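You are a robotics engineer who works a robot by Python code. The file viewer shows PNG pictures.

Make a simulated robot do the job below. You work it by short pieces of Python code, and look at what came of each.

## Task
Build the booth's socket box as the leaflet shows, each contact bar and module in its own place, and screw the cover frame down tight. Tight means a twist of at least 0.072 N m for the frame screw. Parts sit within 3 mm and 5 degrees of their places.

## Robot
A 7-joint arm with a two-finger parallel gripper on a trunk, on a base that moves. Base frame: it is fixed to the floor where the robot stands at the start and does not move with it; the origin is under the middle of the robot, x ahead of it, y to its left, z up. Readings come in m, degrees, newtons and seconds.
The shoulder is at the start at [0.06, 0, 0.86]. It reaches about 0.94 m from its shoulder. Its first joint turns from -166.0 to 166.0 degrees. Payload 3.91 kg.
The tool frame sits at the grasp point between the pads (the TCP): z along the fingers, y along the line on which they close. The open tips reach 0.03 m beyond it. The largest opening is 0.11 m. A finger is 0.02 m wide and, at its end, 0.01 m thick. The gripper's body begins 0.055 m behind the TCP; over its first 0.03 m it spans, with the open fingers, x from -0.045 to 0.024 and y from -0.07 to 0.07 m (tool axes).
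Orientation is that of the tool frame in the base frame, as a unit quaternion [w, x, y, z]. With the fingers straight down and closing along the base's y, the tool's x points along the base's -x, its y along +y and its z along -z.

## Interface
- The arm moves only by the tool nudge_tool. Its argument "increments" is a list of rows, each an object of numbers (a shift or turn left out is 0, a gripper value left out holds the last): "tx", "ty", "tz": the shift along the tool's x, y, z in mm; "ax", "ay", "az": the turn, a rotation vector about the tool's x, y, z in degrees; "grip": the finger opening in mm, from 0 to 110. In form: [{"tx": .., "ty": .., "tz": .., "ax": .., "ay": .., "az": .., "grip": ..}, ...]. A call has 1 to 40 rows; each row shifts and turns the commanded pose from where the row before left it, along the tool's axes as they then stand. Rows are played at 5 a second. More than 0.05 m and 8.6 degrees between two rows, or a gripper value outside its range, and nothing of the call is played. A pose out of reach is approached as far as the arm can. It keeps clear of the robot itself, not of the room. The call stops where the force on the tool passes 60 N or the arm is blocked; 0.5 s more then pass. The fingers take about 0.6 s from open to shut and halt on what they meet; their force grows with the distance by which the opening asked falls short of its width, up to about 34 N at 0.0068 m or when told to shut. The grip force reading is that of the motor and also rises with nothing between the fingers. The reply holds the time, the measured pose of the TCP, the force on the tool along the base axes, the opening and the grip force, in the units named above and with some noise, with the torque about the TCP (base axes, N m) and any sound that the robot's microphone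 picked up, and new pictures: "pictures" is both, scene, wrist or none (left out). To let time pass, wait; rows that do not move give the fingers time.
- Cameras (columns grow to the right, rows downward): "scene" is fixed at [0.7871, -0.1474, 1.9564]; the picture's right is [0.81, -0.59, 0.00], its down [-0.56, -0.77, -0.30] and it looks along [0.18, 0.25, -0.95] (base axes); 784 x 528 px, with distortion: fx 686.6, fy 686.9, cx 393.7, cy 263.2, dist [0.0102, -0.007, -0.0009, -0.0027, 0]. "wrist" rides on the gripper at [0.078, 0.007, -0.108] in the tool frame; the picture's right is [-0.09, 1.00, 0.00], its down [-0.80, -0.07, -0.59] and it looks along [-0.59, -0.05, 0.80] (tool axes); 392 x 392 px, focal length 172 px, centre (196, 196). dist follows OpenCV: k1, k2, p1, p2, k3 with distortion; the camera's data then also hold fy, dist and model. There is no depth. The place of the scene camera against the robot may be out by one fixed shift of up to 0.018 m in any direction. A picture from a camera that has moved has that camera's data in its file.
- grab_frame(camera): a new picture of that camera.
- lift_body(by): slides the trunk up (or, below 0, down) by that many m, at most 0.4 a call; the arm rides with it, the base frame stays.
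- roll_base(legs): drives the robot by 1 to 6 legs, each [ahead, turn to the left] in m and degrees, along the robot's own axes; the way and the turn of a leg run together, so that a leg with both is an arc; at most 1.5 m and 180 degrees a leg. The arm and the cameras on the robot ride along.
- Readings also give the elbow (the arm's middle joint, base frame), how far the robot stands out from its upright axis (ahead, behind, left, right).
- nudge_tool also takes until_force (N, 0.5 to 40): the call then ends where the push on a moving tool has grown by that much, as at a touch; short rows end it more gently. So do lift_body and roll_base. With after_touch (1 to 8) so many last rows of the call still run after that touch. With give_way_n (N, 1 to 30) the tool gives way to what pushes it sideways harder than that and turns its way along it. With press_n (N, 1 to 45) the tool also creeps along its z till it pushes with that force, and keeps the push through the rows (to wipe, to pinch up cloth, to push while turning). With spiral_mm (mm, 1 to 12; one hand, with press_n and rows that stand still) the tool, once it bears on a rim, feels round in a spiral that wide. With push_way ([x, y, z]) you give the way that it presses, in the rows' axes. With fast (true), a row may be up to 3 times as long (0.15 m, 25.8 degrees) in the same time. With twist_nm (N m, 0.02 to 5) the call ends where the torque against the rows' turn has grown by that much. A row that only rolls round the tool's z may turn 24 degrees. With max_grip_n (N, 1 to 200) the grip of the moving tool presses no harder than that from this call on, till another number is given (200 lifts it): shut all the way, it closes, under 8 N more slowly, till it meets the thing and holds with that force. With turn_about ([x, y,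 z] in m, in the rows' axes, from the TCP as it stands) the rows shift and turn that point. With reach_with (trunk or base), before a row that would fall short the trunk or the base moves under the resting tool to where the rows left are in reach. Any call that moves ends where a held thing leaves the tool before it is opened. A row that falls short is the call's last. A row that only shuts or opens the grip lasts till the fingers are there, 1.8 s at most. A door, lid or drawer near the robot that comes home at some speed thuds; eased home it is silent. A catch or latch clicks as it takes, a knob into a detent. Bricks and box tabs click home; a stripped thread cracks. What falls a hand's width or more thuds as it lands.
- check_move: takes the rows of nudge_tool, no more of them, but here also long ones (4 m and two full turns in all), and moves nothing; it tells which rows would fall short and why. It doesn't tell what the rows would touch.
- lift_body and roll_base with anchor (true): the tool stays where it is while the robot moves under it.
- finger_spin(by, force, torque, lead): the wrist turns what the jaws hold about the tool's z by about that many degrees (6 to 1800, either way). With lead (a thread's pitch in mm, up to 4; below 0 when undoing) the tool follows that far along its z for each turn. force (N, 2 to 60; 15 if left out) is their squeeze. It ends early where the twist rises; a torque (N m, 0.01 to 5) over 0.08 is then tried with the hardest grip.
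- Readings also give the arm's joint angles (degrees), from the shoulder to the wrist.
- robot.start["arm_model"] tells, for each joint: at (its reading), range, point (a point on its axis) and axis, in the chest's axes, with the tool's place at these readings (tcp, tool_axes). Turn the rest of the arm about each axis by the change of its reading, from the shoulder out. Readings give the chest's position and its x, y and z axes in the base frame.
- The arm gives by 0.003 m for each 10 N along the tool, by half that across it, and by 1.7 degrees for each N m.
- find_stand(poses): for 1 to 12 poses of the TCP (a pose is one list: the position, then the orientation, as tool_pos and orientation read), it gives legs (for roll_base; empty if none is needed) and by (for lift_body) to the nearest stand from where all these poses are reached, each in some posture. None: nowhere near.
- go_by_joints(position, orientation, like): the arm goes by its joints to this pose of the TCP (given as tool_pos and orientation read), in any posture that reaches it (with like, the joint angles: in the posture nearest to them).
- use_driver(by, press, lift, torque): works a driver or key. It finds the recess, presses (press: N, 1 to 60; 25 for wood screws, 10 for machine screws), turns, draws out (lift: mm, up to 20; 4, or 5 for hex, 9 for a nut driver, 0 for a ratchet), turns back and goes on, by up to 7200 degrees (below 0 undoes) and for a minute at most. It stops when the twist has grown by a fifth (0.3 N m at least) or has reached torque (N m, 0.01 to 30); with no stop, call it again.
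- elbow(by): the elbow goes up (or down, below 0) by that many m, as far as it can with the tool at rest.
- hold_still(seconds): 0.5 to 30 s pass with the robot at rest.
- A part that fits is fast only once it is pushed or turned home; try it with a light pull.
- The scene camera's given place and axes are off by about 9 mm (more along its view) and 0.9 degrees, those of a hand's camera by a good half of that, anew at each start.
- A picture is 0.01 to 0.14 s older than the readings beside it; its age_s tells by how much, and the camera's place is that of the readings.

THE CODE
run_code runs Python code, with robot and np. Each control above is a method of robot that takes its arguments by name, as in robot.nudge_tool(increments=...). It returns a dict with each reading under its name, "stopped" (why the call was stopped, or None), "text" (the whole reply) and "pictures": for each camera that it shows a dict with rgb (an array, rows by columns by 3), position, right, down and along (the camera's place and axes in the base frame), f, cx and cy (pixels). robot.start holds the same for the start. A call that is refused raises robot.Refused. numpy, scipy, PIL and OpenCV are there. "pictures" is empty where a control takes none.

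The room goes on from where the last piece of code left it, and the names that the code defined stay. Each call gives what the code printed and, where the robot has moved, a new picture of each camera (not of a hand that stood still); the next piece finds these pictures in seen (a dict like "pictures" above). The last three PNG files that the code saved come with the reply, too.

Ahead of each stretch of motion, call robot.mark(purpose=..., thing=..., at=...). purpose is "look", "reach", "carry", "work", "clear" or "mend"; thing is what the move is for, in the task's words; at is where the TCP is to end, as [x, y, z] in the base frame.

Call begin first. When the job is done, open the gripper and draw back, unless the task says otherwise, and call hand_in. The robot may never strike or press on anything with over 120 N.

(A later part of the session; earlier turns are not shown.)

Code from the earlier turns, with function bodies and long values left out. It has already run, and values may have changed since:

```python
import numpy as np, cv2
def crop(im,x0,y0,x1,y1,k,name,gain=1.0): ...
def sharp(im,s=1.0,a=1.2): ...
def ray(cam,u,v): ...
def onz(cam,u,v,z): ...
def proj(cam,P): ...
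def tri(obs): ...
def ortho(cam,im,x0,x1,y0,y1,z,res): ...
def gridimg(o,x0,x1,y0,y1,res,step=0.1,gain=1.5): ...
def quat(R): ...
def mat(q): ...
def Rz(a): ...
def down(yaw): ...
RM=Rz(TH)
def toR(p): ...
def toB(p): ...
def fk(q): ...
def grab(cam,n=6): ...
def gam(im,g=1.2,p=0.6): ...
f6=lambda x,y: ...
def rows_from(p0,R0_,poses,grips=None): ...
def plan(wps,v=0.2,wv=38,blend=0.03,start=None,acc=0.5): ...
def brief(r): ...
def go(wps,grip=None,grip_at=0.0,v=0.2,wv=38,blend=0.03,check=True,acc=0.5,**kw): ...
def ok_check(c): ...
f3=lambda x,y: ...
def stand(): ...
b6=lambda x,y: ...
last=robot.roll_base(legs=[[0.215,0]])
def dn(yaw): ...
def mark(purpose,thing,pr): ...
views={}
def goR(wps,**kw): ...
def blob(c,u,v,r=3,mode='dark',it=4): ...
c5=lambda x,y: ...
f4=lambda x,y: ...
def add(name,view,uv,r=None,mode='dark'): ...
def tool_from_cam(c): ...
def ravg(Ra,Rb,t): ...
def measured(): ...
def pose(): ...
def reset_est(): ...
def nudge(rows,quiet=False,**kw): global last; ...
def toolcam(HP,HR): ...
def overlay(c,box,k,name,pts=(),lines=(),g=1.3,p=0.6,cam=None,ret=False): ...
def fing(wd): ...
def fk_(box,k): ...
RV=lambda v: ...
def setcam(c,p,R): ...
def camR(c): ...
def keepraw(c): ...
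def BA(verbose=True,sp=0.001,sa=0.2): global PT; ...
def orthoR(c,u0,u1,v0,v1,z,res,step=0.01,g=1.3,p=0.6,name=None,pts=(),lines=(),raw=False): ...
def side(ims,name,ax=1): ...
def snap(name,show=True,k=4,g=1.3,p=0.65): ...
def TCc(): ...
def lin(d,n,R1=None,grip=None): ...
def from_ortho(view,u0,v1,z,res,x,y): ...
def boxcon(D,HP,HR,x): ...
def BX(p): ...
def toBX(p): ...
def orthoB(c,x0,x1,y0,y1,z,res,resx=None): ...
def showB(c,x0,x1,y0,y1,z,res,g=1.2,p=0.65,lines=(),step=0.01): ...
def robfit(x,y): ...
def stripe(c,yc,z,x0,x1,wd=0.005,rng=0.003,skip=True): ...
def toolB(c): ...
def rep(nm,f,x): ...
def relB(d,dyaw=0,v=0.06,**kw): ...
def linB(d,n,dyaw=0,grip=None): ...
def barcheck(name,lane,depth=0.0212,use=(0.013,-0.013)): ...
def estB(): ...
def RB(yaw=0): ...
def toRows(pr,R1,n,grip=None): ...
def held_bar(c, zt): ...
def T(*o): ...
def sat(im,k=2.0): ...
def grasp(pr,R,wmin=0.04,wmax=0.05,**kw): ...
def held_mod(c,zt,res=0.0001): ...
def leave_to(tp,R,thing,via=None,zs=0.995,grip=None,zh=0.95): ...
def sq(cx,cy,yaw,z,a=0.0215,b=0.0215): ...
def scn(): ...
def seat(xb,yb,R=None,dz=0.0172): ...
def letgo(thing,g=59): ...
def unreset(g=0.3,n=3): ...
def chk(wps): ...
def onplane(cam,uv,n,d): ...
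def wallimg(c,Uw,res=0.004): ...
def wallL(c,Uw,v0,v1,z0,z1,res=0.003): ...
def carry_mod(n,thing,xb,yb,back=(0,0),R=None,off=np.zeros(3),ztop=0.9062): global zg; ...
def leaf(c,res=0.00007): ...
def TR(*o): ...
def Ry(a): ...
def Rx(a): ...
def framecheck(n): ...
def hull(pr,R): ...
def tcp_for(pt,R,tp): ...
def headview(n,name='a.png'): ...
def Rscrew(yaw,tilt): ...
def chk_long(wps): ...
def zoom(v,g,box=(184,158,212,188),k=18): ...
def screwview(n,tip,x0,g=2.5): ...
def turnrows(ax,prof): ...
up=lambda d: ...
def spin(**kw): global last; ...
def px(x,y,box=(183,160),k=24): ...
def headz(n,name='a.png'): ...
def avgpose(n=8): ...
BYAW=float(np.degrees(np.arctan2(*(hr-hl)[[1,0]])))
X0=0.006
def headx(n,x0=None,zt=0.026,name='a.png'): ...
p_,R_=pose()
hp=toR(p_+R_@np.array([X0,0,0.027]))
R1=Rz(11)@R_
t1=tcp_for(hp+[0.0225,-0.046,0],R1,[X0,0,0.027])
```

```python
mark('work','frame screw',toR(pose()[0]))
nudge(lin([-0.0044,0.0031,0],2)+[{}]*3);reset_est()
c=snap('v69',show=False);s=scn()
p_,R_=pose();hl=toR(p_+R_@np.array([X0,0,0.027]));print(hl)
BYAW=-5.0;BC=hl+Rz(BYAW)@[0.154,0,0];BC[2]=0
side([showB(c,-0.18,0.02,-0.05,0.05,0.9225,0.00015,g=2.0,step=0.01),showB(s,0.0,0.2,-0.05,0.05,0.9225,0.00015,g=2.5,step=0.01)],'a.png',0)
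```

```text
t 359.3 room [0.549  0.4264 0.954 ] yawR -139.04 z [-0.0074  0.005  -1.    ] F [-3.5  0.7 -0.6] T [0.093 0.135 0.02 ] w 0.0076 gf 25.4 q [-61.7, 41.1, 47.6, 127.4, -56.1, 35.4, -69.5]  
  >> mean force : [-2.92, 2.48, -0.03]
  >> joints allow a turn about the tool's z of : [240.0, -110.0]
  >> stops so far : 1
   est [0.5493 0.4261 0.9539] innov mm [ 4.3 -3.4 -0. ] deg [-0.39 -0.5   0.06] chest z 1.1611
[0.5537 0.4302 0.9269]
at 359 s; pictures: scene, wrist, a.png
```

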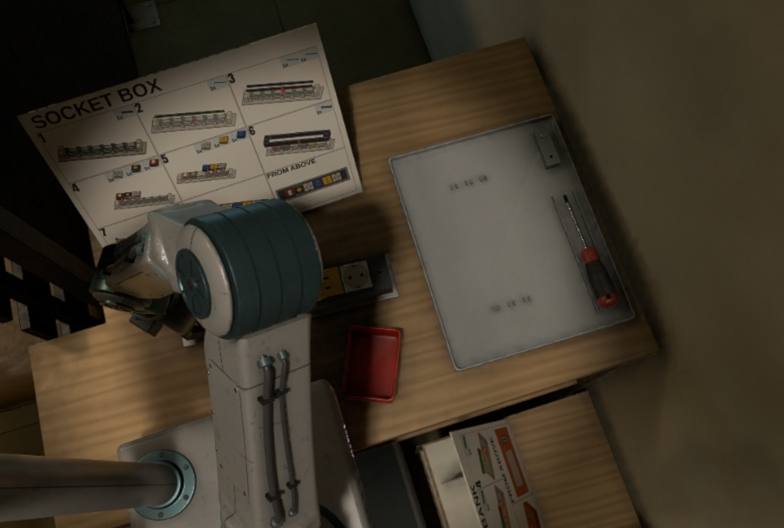

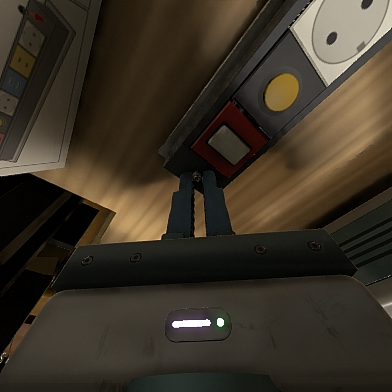

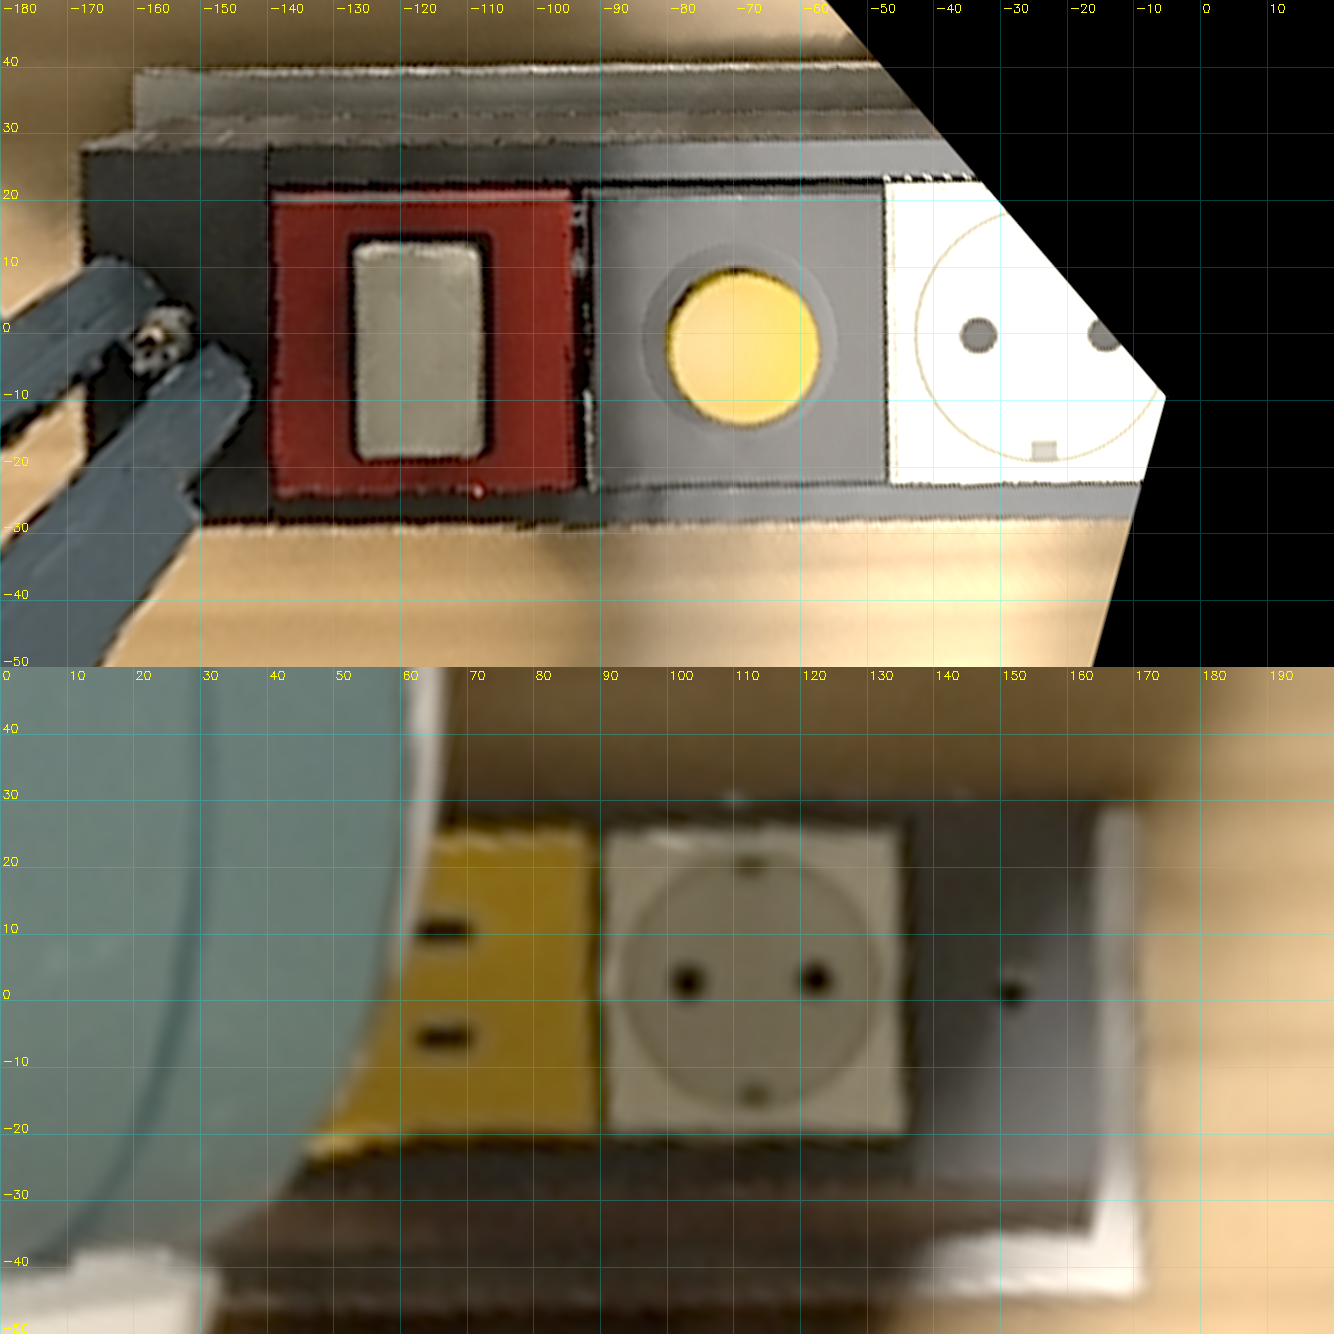

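```python
BYAW=-4.6;BC=hl+Rz(BYAW)@[0.154,0,0];BC[2]=0
TA=[X0,0,0.027]
def tw(): return -toR(last['wrist_torque'])[2]*-1
def st(tag):
    r=last;print(tag,'t',r['t'],'p',toR(r['tool_pos']),'yaw %.1f'%(np.degrees(np.arctan2(-(RM.T@mat(r['orientation']))[0,1],(RM.T@mat(r['orientation']))[1,1]))%360),'F',toR(r.get('mean force',r['ft_force'])).round(1),'T',toR(r['wrist_torque']).round(2),'w',r['gripper_width'],'gf',r['grip_force'],'q3',r['joint angles'][2],r['stopped'] or '',[ (k,r[k]) for k in r if 'sound' in k or 'heard' in k])
rows=lin([-0.0021,0.0018,0],1)+[dict(az=8.2)]*11
nudge(rows,quiet=True,turn_about=TA,twist_nm=0.08);st('fwd');reset_est()
c=headx('v70',zt=0.026,name='a.png')
```

```text
fwd t 362.9 p [0.548  0.4344 0.9546] yaw 130.7 F [ 0.  -2.6  0.1] T [-0.05  0.04  0.01] w 0.0079 gf 24.8 q3 27.3  []
v70 [0.5477 0.4352 0.9537]
at 363 s; pictures: scene, wrist, a.png
```

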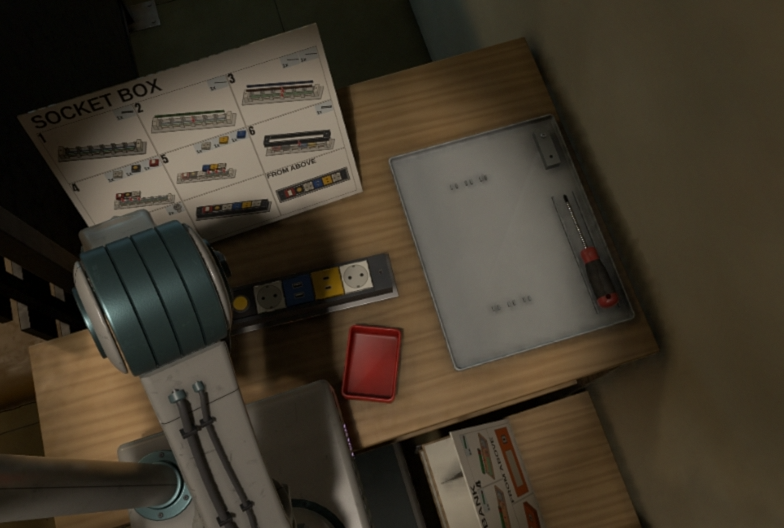

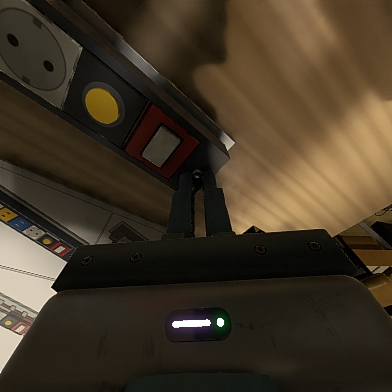

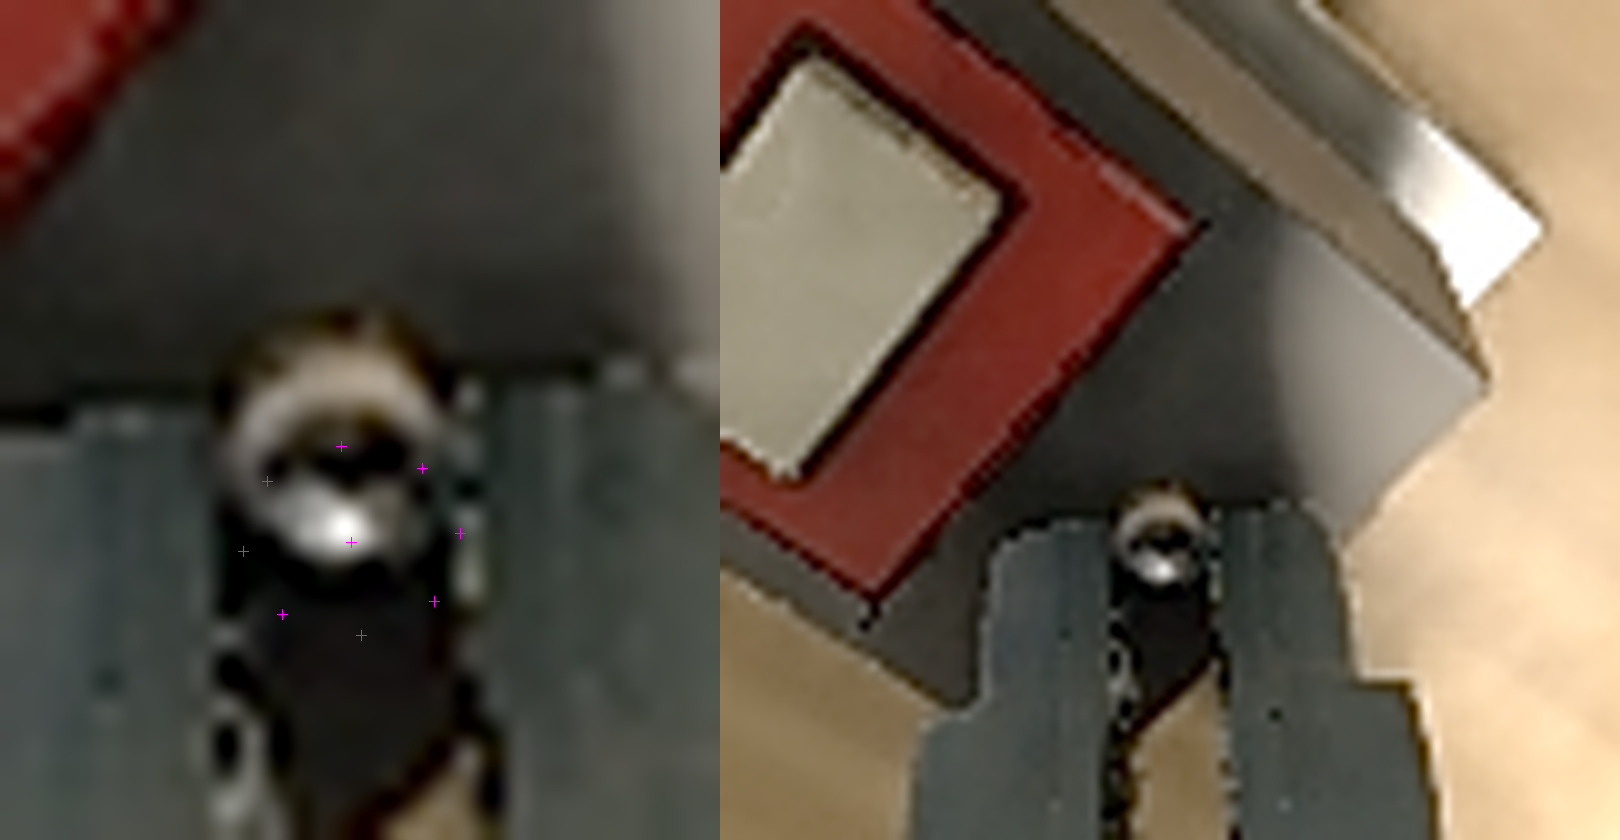

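```python
nudge([dict(grip=12.5)],quiet=True);st('open');reset_est()
c=headx('v71',zt=0.026,name='a.png')
```

```text
open t 363.5 p [0.5474 0.4358 0.9534] yaw 130.6 F [ 0.2 -0.9 -0. ] T [-0.02 -0.01  0.03] w 0.0128 gf 0.0 q3 27.3  []
v71 [0.5476 0.436  0.9536]
at 364 s; pictures: scene, wrist, a.png
```

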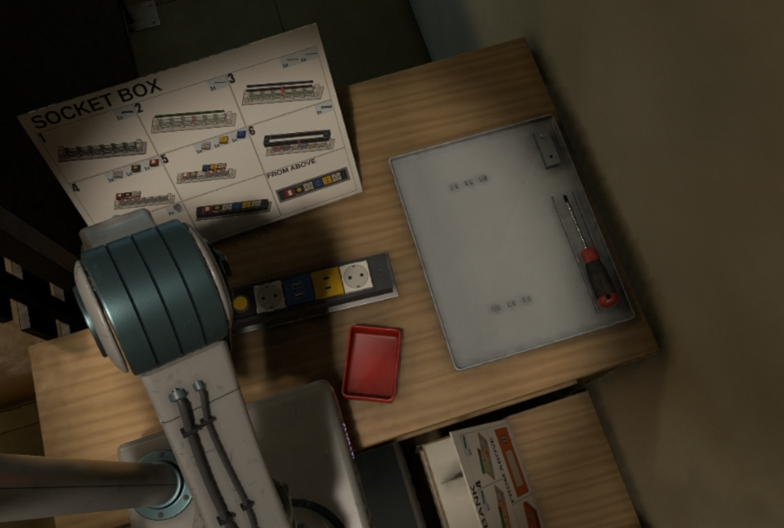

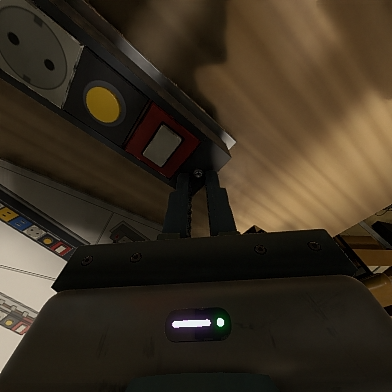

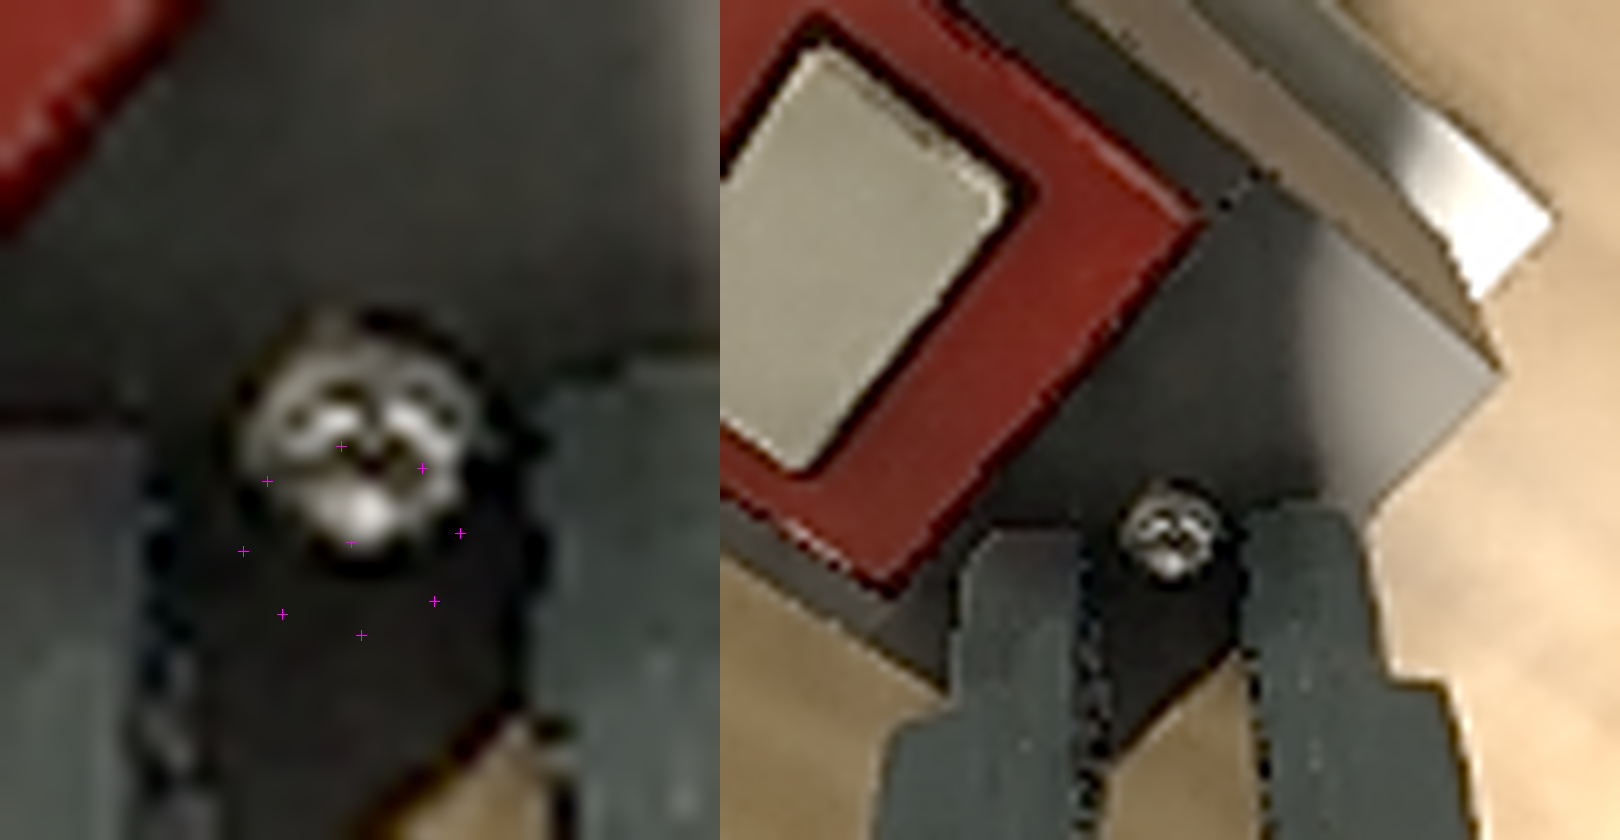

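```python
X0=0.0055;TA=[X0,0,0.027]
rows=[dict(tx=1.9,ty=0.35,az=-4),dict(tx=1.9,ty=0.5,az=-8.2)]+[dict(az=-13)]*6
try:
    nudge(rows,quiet=True,turn_about=TA)
except robot.Refused as e:
    print(e);rows=rows[:2]+[dict(az=-7.8)]*10;nudge(rows,quiet=True,turn_about=TA)
st('back');reset_est()
c=headx('v72',zt=0.026,name='a.png')
```

```text
back t 365.6 p [0.5505 0.425  0.9525] yaw 221.0 F [ 0.1 -0.1  0.8] T [-0.02  0.02  0.01] w 0.0128 gf 0.2 q3 47.5  []
v72 [0.5494 0.4252 0.9527]
at 366 s; pictures: scene, wrist, a.png
```

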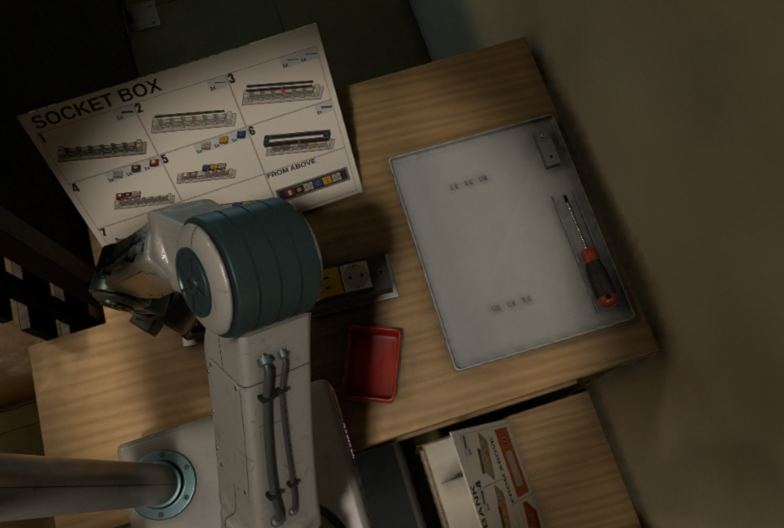

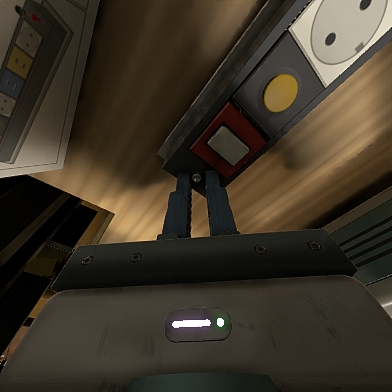

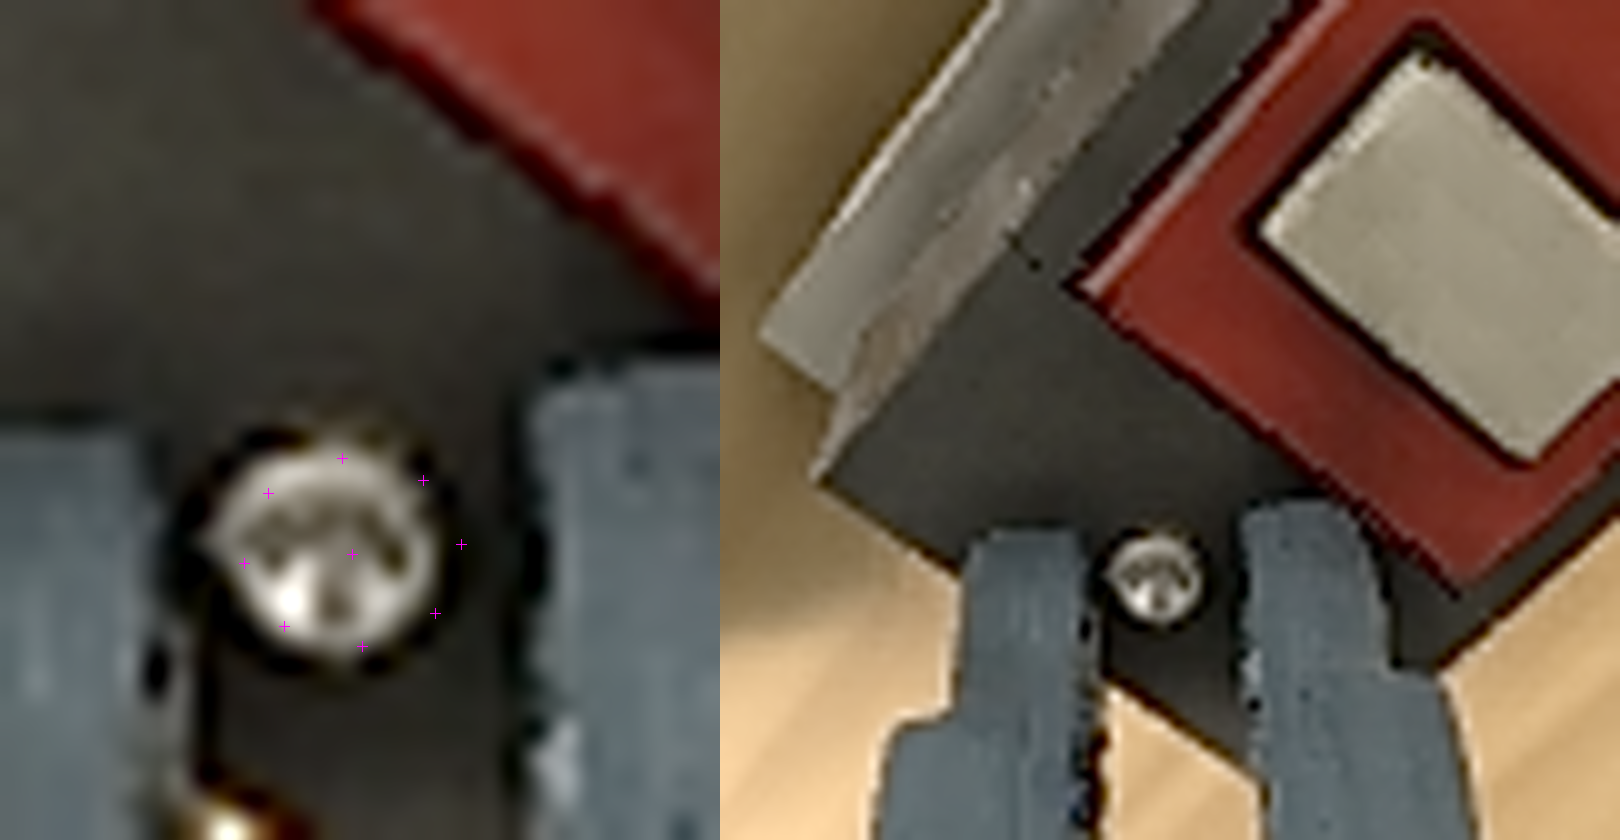

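```python
VN=[73]
def thumb(x0=None,zt=0.026):
    x0=X0 if x0 is None else x0
    n='v%d'%VN[0];VN[0]+=1;c=snap(n,show=False)
    return overlay(c,(178,153,218,193),10,None,g=2.4,ret=True,cam=TCc(),pts=[[x0+0.004*np.cos(a),0.004*np.sin(a),zt] for a in np.arange(0,6.28,1.5708)])
def yawnow():
    Rr=RM.T@mat(last['orientation']);return np.degrees(np.arctan2(-Rr[0,1],Rr[1,1]))%360
def stroke(pre={},y0=221,ang=90,tw=0.07,post={},op=12.5):
    ims=[]
    nudge([dict(pre,grip=0)]+([{}] if pre else []),quiet=True);st(' shut')
    if not 0.006<last['gripper_width']<0.0088: return False,[thumb()]
    n=int(np.ceil(ang/10))
    nudge([dict(az=ang/n)]*n,quiet=True,turn_about=TA,twist_nm=tw);st(' fwd ');ims.append(thumb())
    if last['stopped'] or not 0.006<last['gripper_width']<0.0088: return False,ims
    nudge([dict(grip=op)],quiet=True);ims.append(thumb())
    n=int(np.ceil(ang/15))
    nudge([dict(az=-ang/n)]*n,quiet=True,turn_about=TA);st(' back');ims.append(thumb())
    return not last['stopped'],ims
def sheet(rows_,name='a.png'):
    w=max(len(r) for r in rows_);z=np.zeros_like(rows_[0][0])
    side([np.concatenate(r+[z]*(w-len(r)),1) for r in rows_],name,0)
out=[]
for k in range(3):
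    ok,ims=stroke(pre=dict(ty=-0.5,tz=-0.5) if k==0 else {});out.append(ims)
    if not ok: break
sheet(out);reset_est()
```

```text
shut t 366.5 p [0.5488 0.4265 0.9525] yaw 221.0 F [ 0.7  2.  -0.9] T [ 0.1  -0.03  0.01] w 0.0081 gf 22.9 q3 47.6  []
 fwd  t 368.4 p [0.5467 0.4296 0.9538] yaw 183.9 F [ 0.2 -1.6  0.6] T [-0.01  0.04 -0.01] w 0.0076 gf 22.0 q3 40.0 stopped in row 6: the torque grew by the amount asked; the commanded pose is now the measured one []
at 368 s; pictures: scene, wrist, a.png
```

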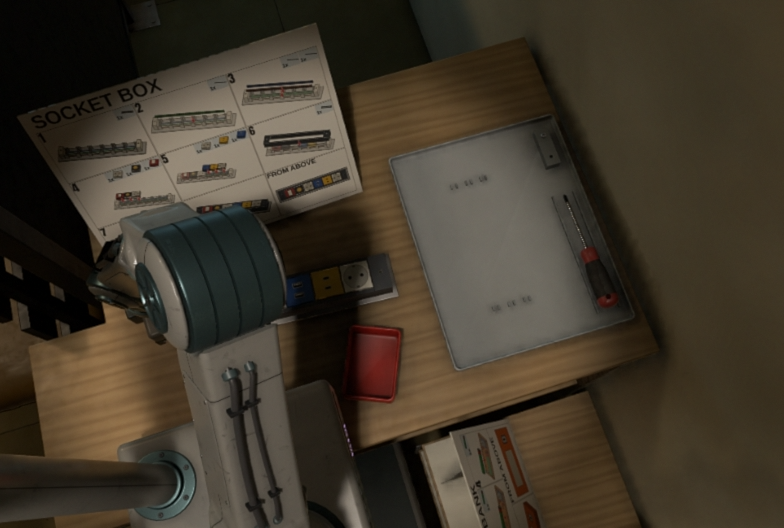

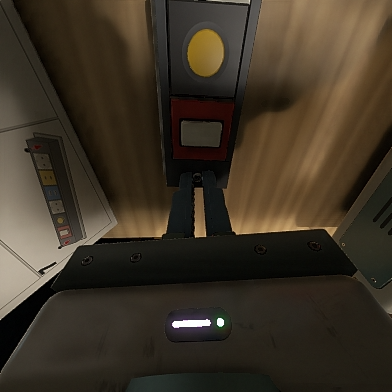

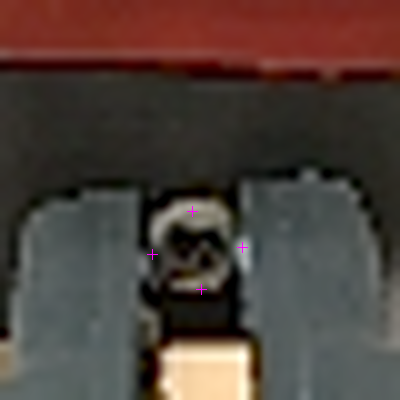

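```python
def twist(n=4):
    T=[];F=[]
    for i in range(n):
        r=last if i==0 else robot.hold_still(seconds=0.5)
        R=mat(r['orientation']);f=np.array(r['ft_force']);t=np.array(r['wrist_torque'])-np.cross(R@np.array(TA),f)
        T.append(t[2]);F.append(toR(f))
    print('  twist',np.round(T,3),'mean %.3f'%np.mean(T),'F',np.mean(F,0).round(1));return np.mean(T)
nudge([dict(az=4)]*6,quiet=True,turn_about=TA,twist_nm=0.12);st(' fwd ');twist(2)
c=headx('v%d'%VN[0]);VN[0]+=1
```

```text
fwd  t 370.3 p [0.5484 0.4312 0.9542] yaw 160.1 F [-1.3 -2.9  0.4] T [-0.09  0.    0.03] w 0.0076 gf 21.7 q3 34.7  []
  twist [0.047 0.035] mean 0.041 F [-1.2 -2.8  0.6]
v74 [0.5479 0.431  0.954 ]
at 371 s; pictures: scene, wrist, a.png
```

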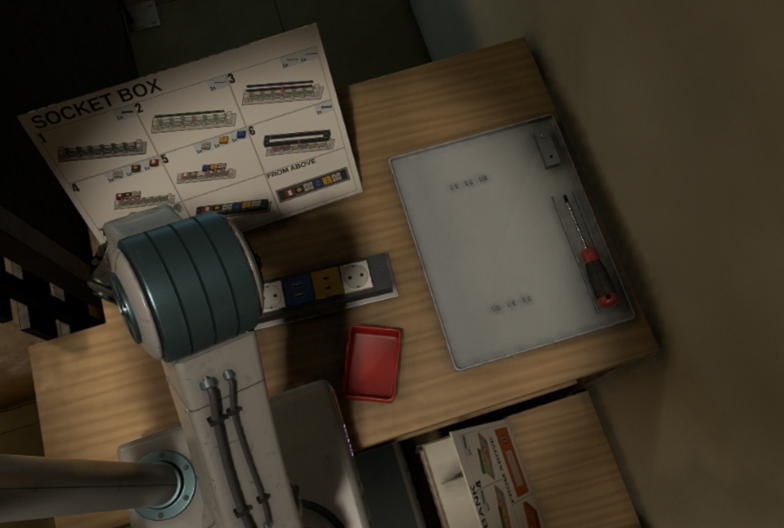

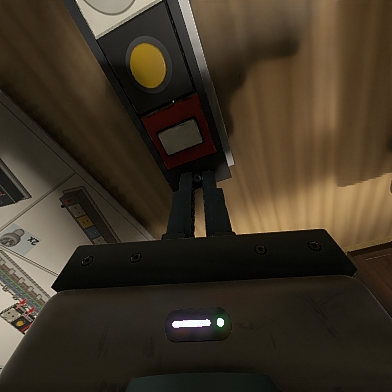

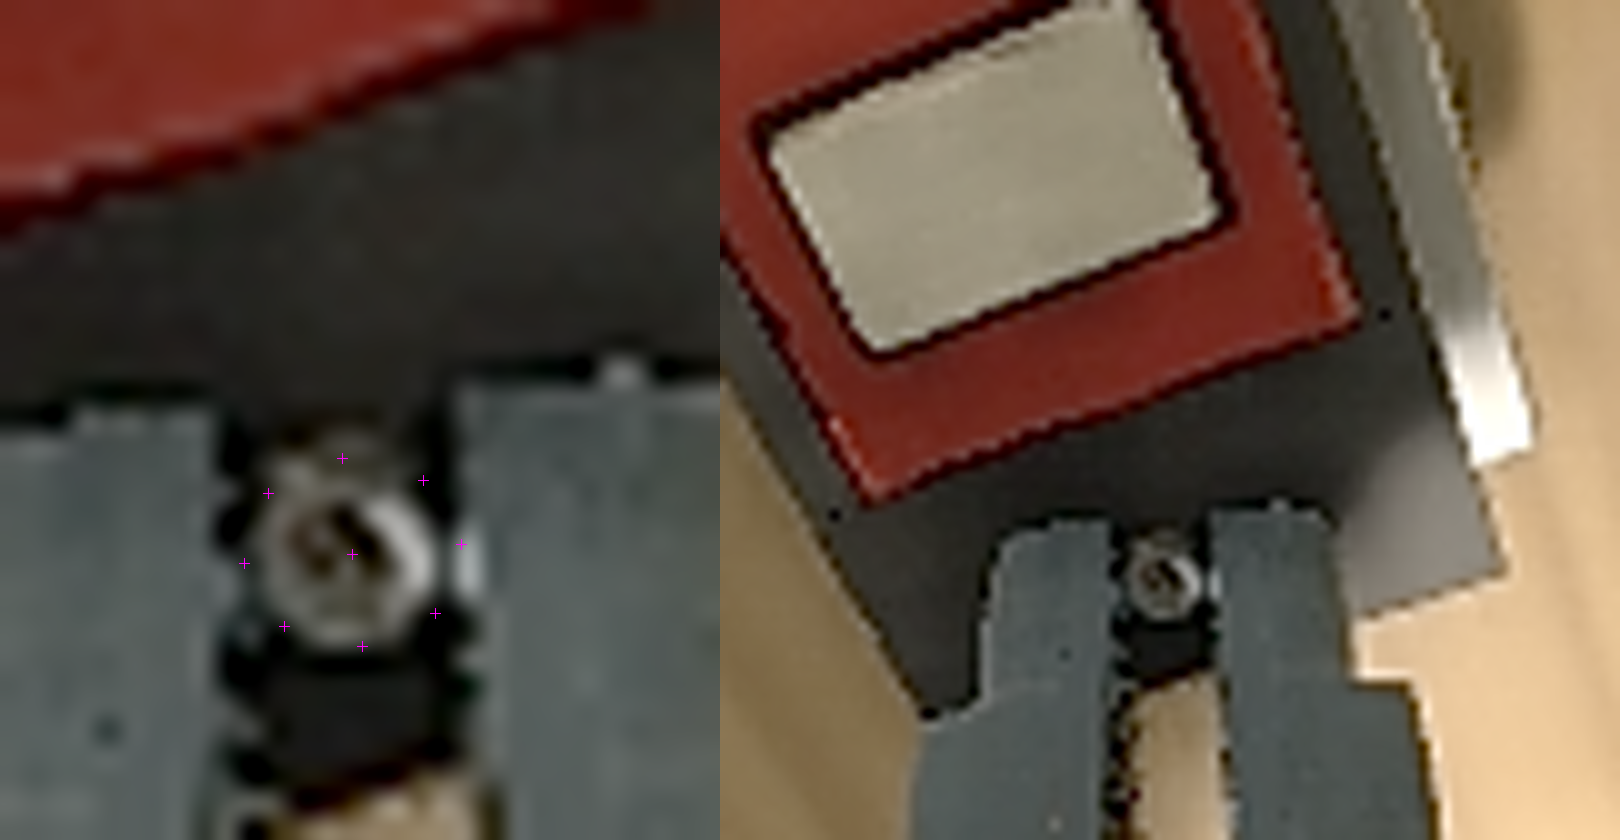

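```python
reset_est()
r0=lin([-0.0004,-0.001,0],1)[0]
nudge([dict(r0,az=5)]+[dict(az=5)]*5,quiet=True,turn_about=TA,twist_nm=0.10);st(' fwd ');twist(4)
c=headx('v%d'%VN[0]);VN[0]+=1
```

```text
fwd  t 373.2 p [0.5496 0.4332 0.9539] yaw 130.0 F [0.7 1.8 0.6] T [ 0.07 -0.04  0.  ] w 0.0078 gf 22.7 q3 27.1  []
  twist [-0.009 -0.025  0.015  0.037] mean 0.004 F [1.2 2.3 0.7]
v75 [0.5487 0.4335 0.9534]
at 375 s; pictures: scene, wrist, a.png
```

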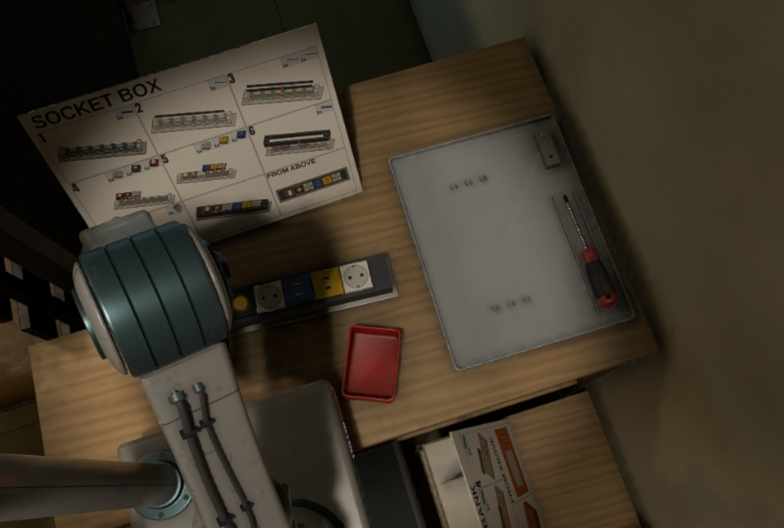

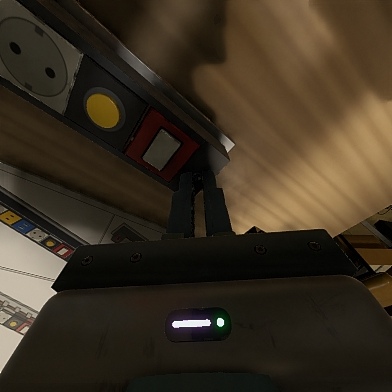

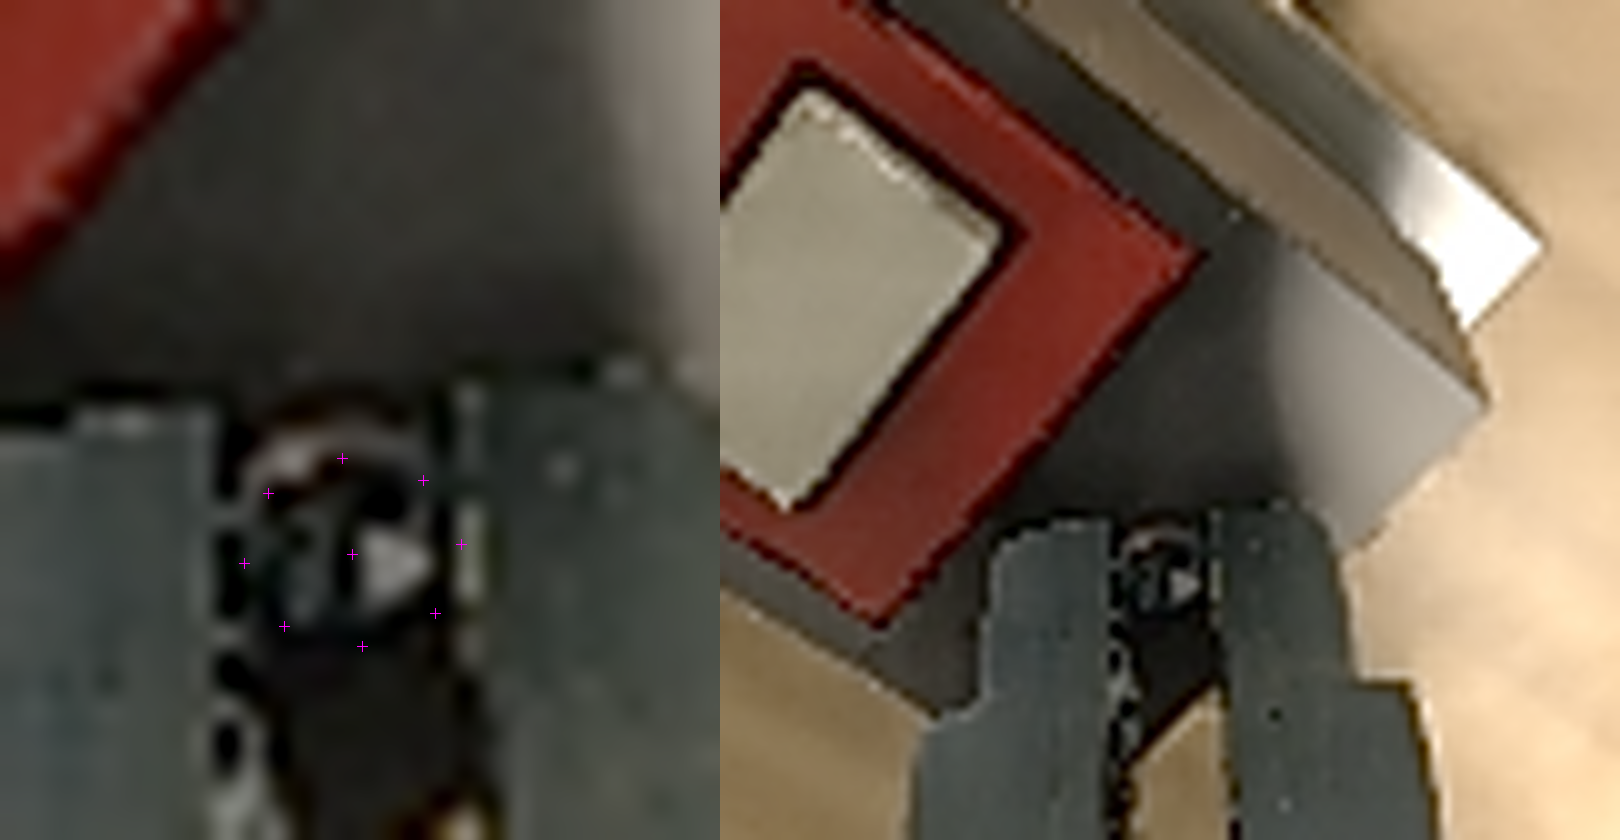

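```python
nudge([dict(grip=12.5)],quiet=True);ims=[thumb()]
nudge([dict(az=-86/6)]*6,quiet=True,turn_about=TA);st(' back');ims.append(thumb())
out=[[ims[0]*0]+ims]
for k in range(2):
    ok,ims=stroke(ang=80,tw=0.1);out.append(ims)
    if not ok: break
sheet(out);reset_est()
```

```text
back t 376.6 p [0.5475 0.4245 0.9534] yaw 215.9 F [ 0.7  0.4 -0.1] T [ 0.    0.   -0.01] w 0.0128 gf 0.1 q3 46.8  []
 shut t 377.2 p [0.5482 0.4262 0.9542] yaw 216.2 F [-0.9  0.8  0. ] T [0.07 0.02 0.02] w 0.0079 gf 22.3 q3 47.0  []
 fwd  t 380.0 p [0.5489 0.4323 0.9533] yaw 136.2 F [-0.9 -0.8  0.3] T [-0.04 -0.01  0.04] w 0.0078 gf 21.1 q3 29.0  []
 back t 381.9 p [0.5491 0.4253 0.9534] yaw 216.2 F [-0.5 -0.6 -0.3] T [-0.    0.01  0.03] w 0.0129 gf 0.0 q3 47.1  []
 shut t 382.7 p [0.5484 0.4262 0.9533] yaw 215.6 F [-0.7  1.1  0.6] T [0.09 0.02 0.  ] w 0.008 gf 22.6 q3 46.9  []
 fwd  t 385.5 p [0.549  0.4319 0.9518] yaw 135.6 F [-1.6 -1.5  1. ] T [-0.04 -0.01  0.05] w 0.0077 gf 22.2 q3 28.9  []
 back t 387.5 p [0.5491 0.4265 0.9533] yaw 216.2 F [-0.1 -0.  -0.4] T [-0.02 -0.01 -0.01] w 0.0129 gf 0.0 q3 47.2  []
at 387 s; pictures: scene, wrist, a.png
```

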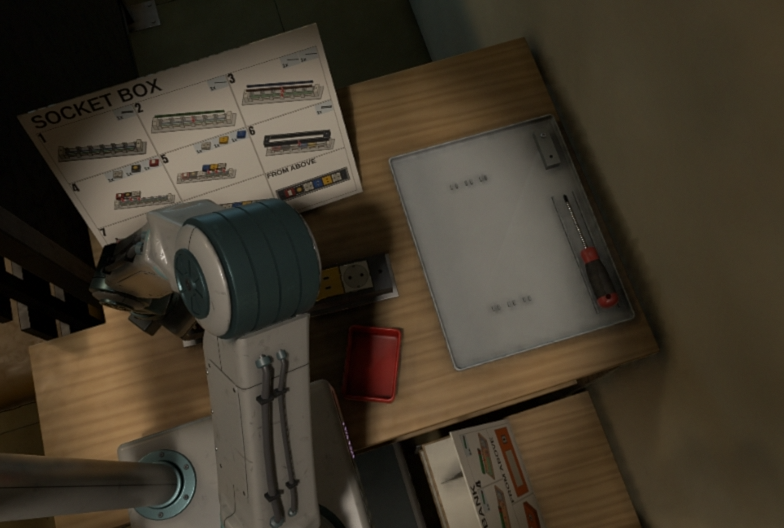

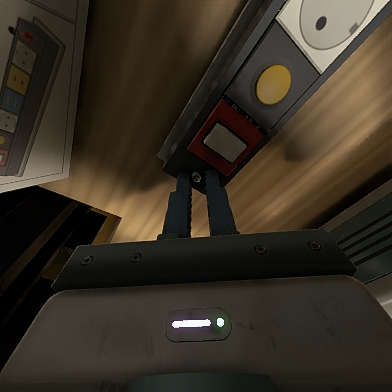

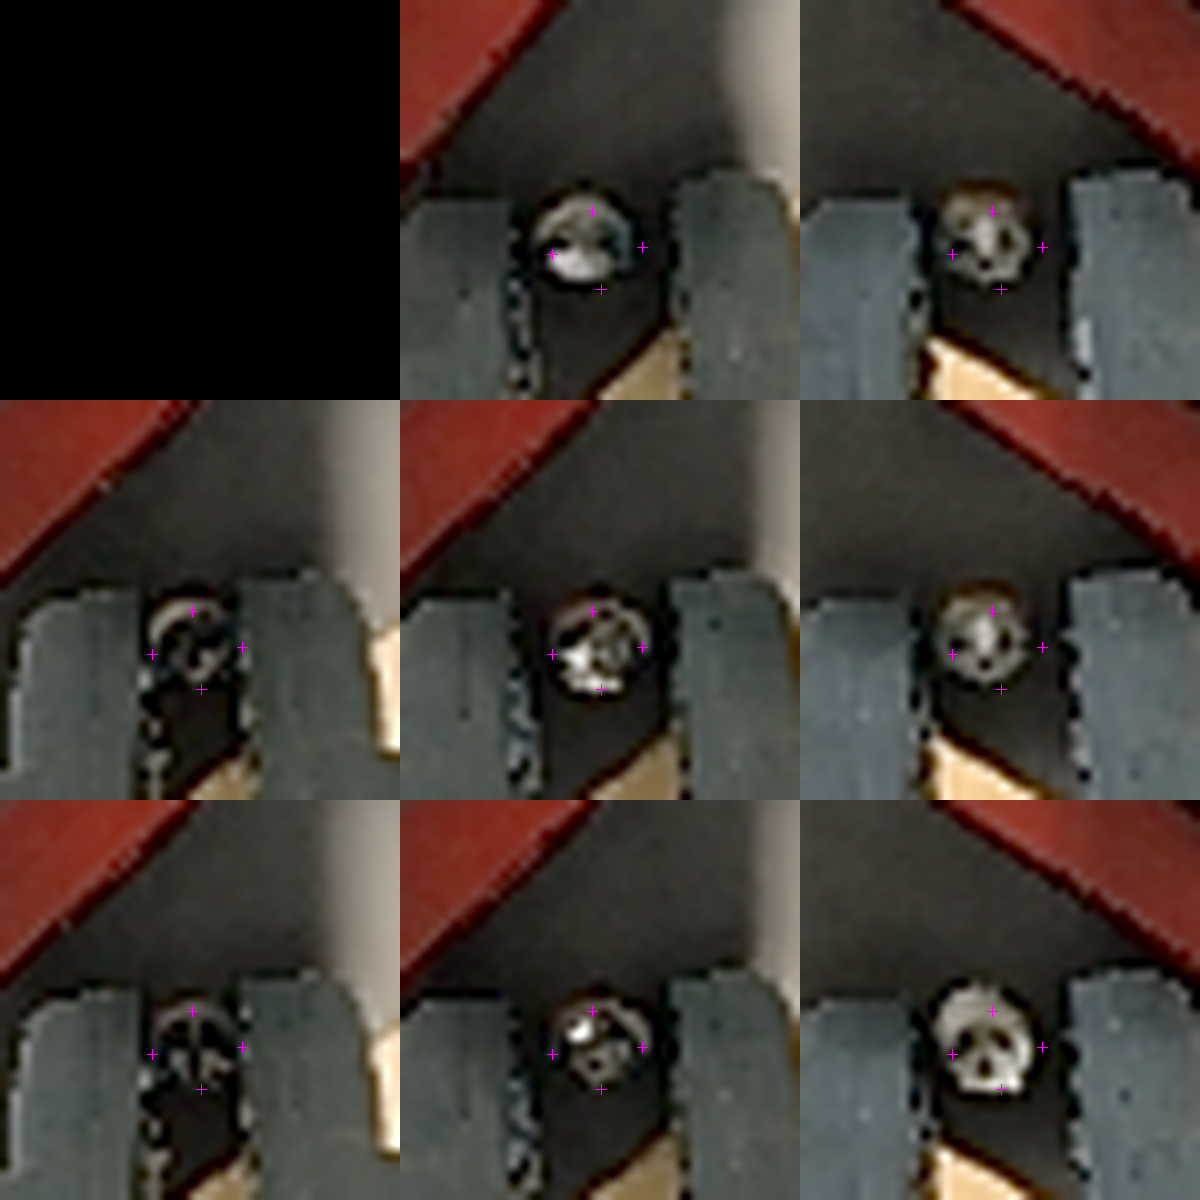

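```python
def stroke(pre={},ang=80,tw=0.1,op=12.5,nt=3,lim=0.055,step=10):
    ims=[]
    nudge([dict(pre,grip=0)]+([{}] if pre else []),quiet=True);st(' shut')
    if not 0.006<last['gripper_width']<0.0088: return False,[thumb()]
    n=int(np.ceil(ang/step))
    nudge([dict(az=ang/n)]*n,quiet=True,turn_about=TA,twist_nm=tw);st(' fwd ');ims.append(thumb())
    if last['stopped'] or not 0.006<last['gripper_width']<0.0088: return False,ims
    if nt and twist(nt)>lim: return False,ims
    nudge([dict(grip=op)],quiet=True);ims.append(thumb())
    n=int(np.ceil(ang/15))
    nudge([dict(az=-ang/n)]*n,quiet=True,turn_about=TA);st(' back');ims.append(thumb())
    return not last['stopped'],ims
out=[]
for k in range(3):
    ok,ims=stroke();out.append(ims)
    if not ok: break
sheet(out);reset_est();print(VN)
```

```text
shut t 388.0 p [0.548  0.4258 0.9561] yaw 215.9 F [-1.2  0.4  0.2] T [0.06 0.04 0.  ] w 0.0079 gf 24.4 q3 47.3  []
 fwd  t 389.8 p [0.5475 0.4286 0.954 ] yaw 183.1 F [ 0.1 -0.5  0.9] T [-0.    0.01 -0.02] w 0.0078 gf 22.8 q3 40.1 stopped in row 5: the torque grew by the amount asked; the commanded pose is now the measured one []
[85]
at 390 s; pictures: scene, wrist, a.png
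```

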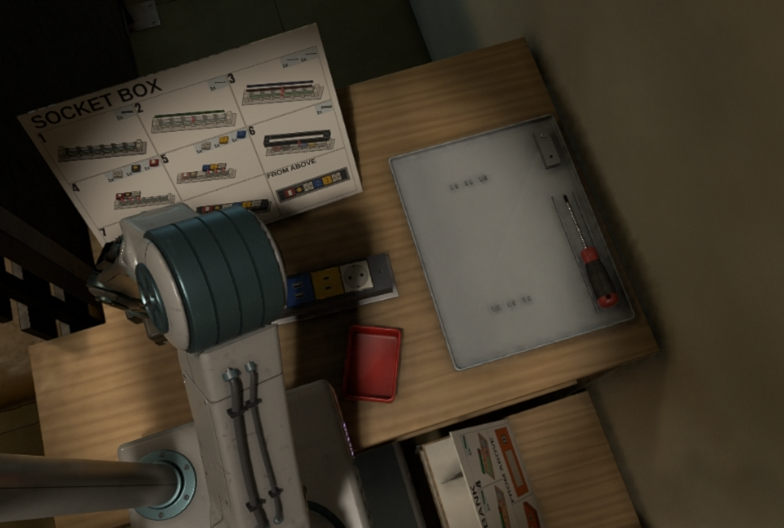

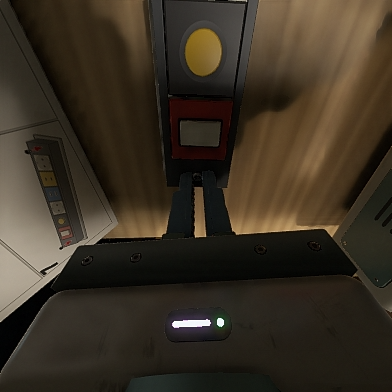

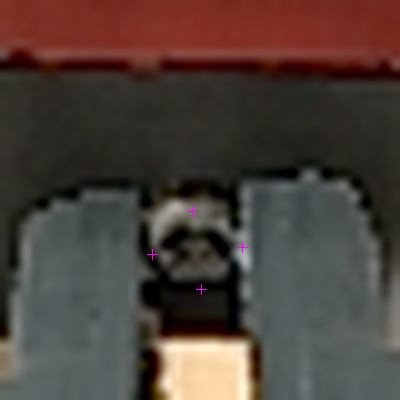

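```python
def hz(v,k=16,g=2.4,box=(188,167,208,187)):
    im=overlay(views[v],box,k,None,g=g,ret=True);cv2.putText(im,v+' %.0f'%(np.degrees(np.arctan2(-(RM.T@views[v]['tR'])[0,1],(RM.T@views[v]['tR'])[1,1]))%360),(2,14),0,0.5,(255,255,0),1);return im
sheet([[hz(v) for v in r] for r in (['v66','v67','v72','v77','v80'],['v83','v68','v73','v84','v74'],['v71','v76','v79','v82','v81'])])
def nn(v,box=(190,169,206,186),k=20):
    x0,y0,x1,y1=box;return cv2.resize(gam(views[v]['rgb'],2.4,0.6)[y0:y1,x0:x1].astype(np.uint8),None,fx=k,fy=k,interpolation=cv2.INTER_NEAREST)
sheet([[nn(v) for v in ['v66','v72','v77','v80','v83']]],'b.png')
```

```text
at 390 s; pictures: a.png, b.png
```

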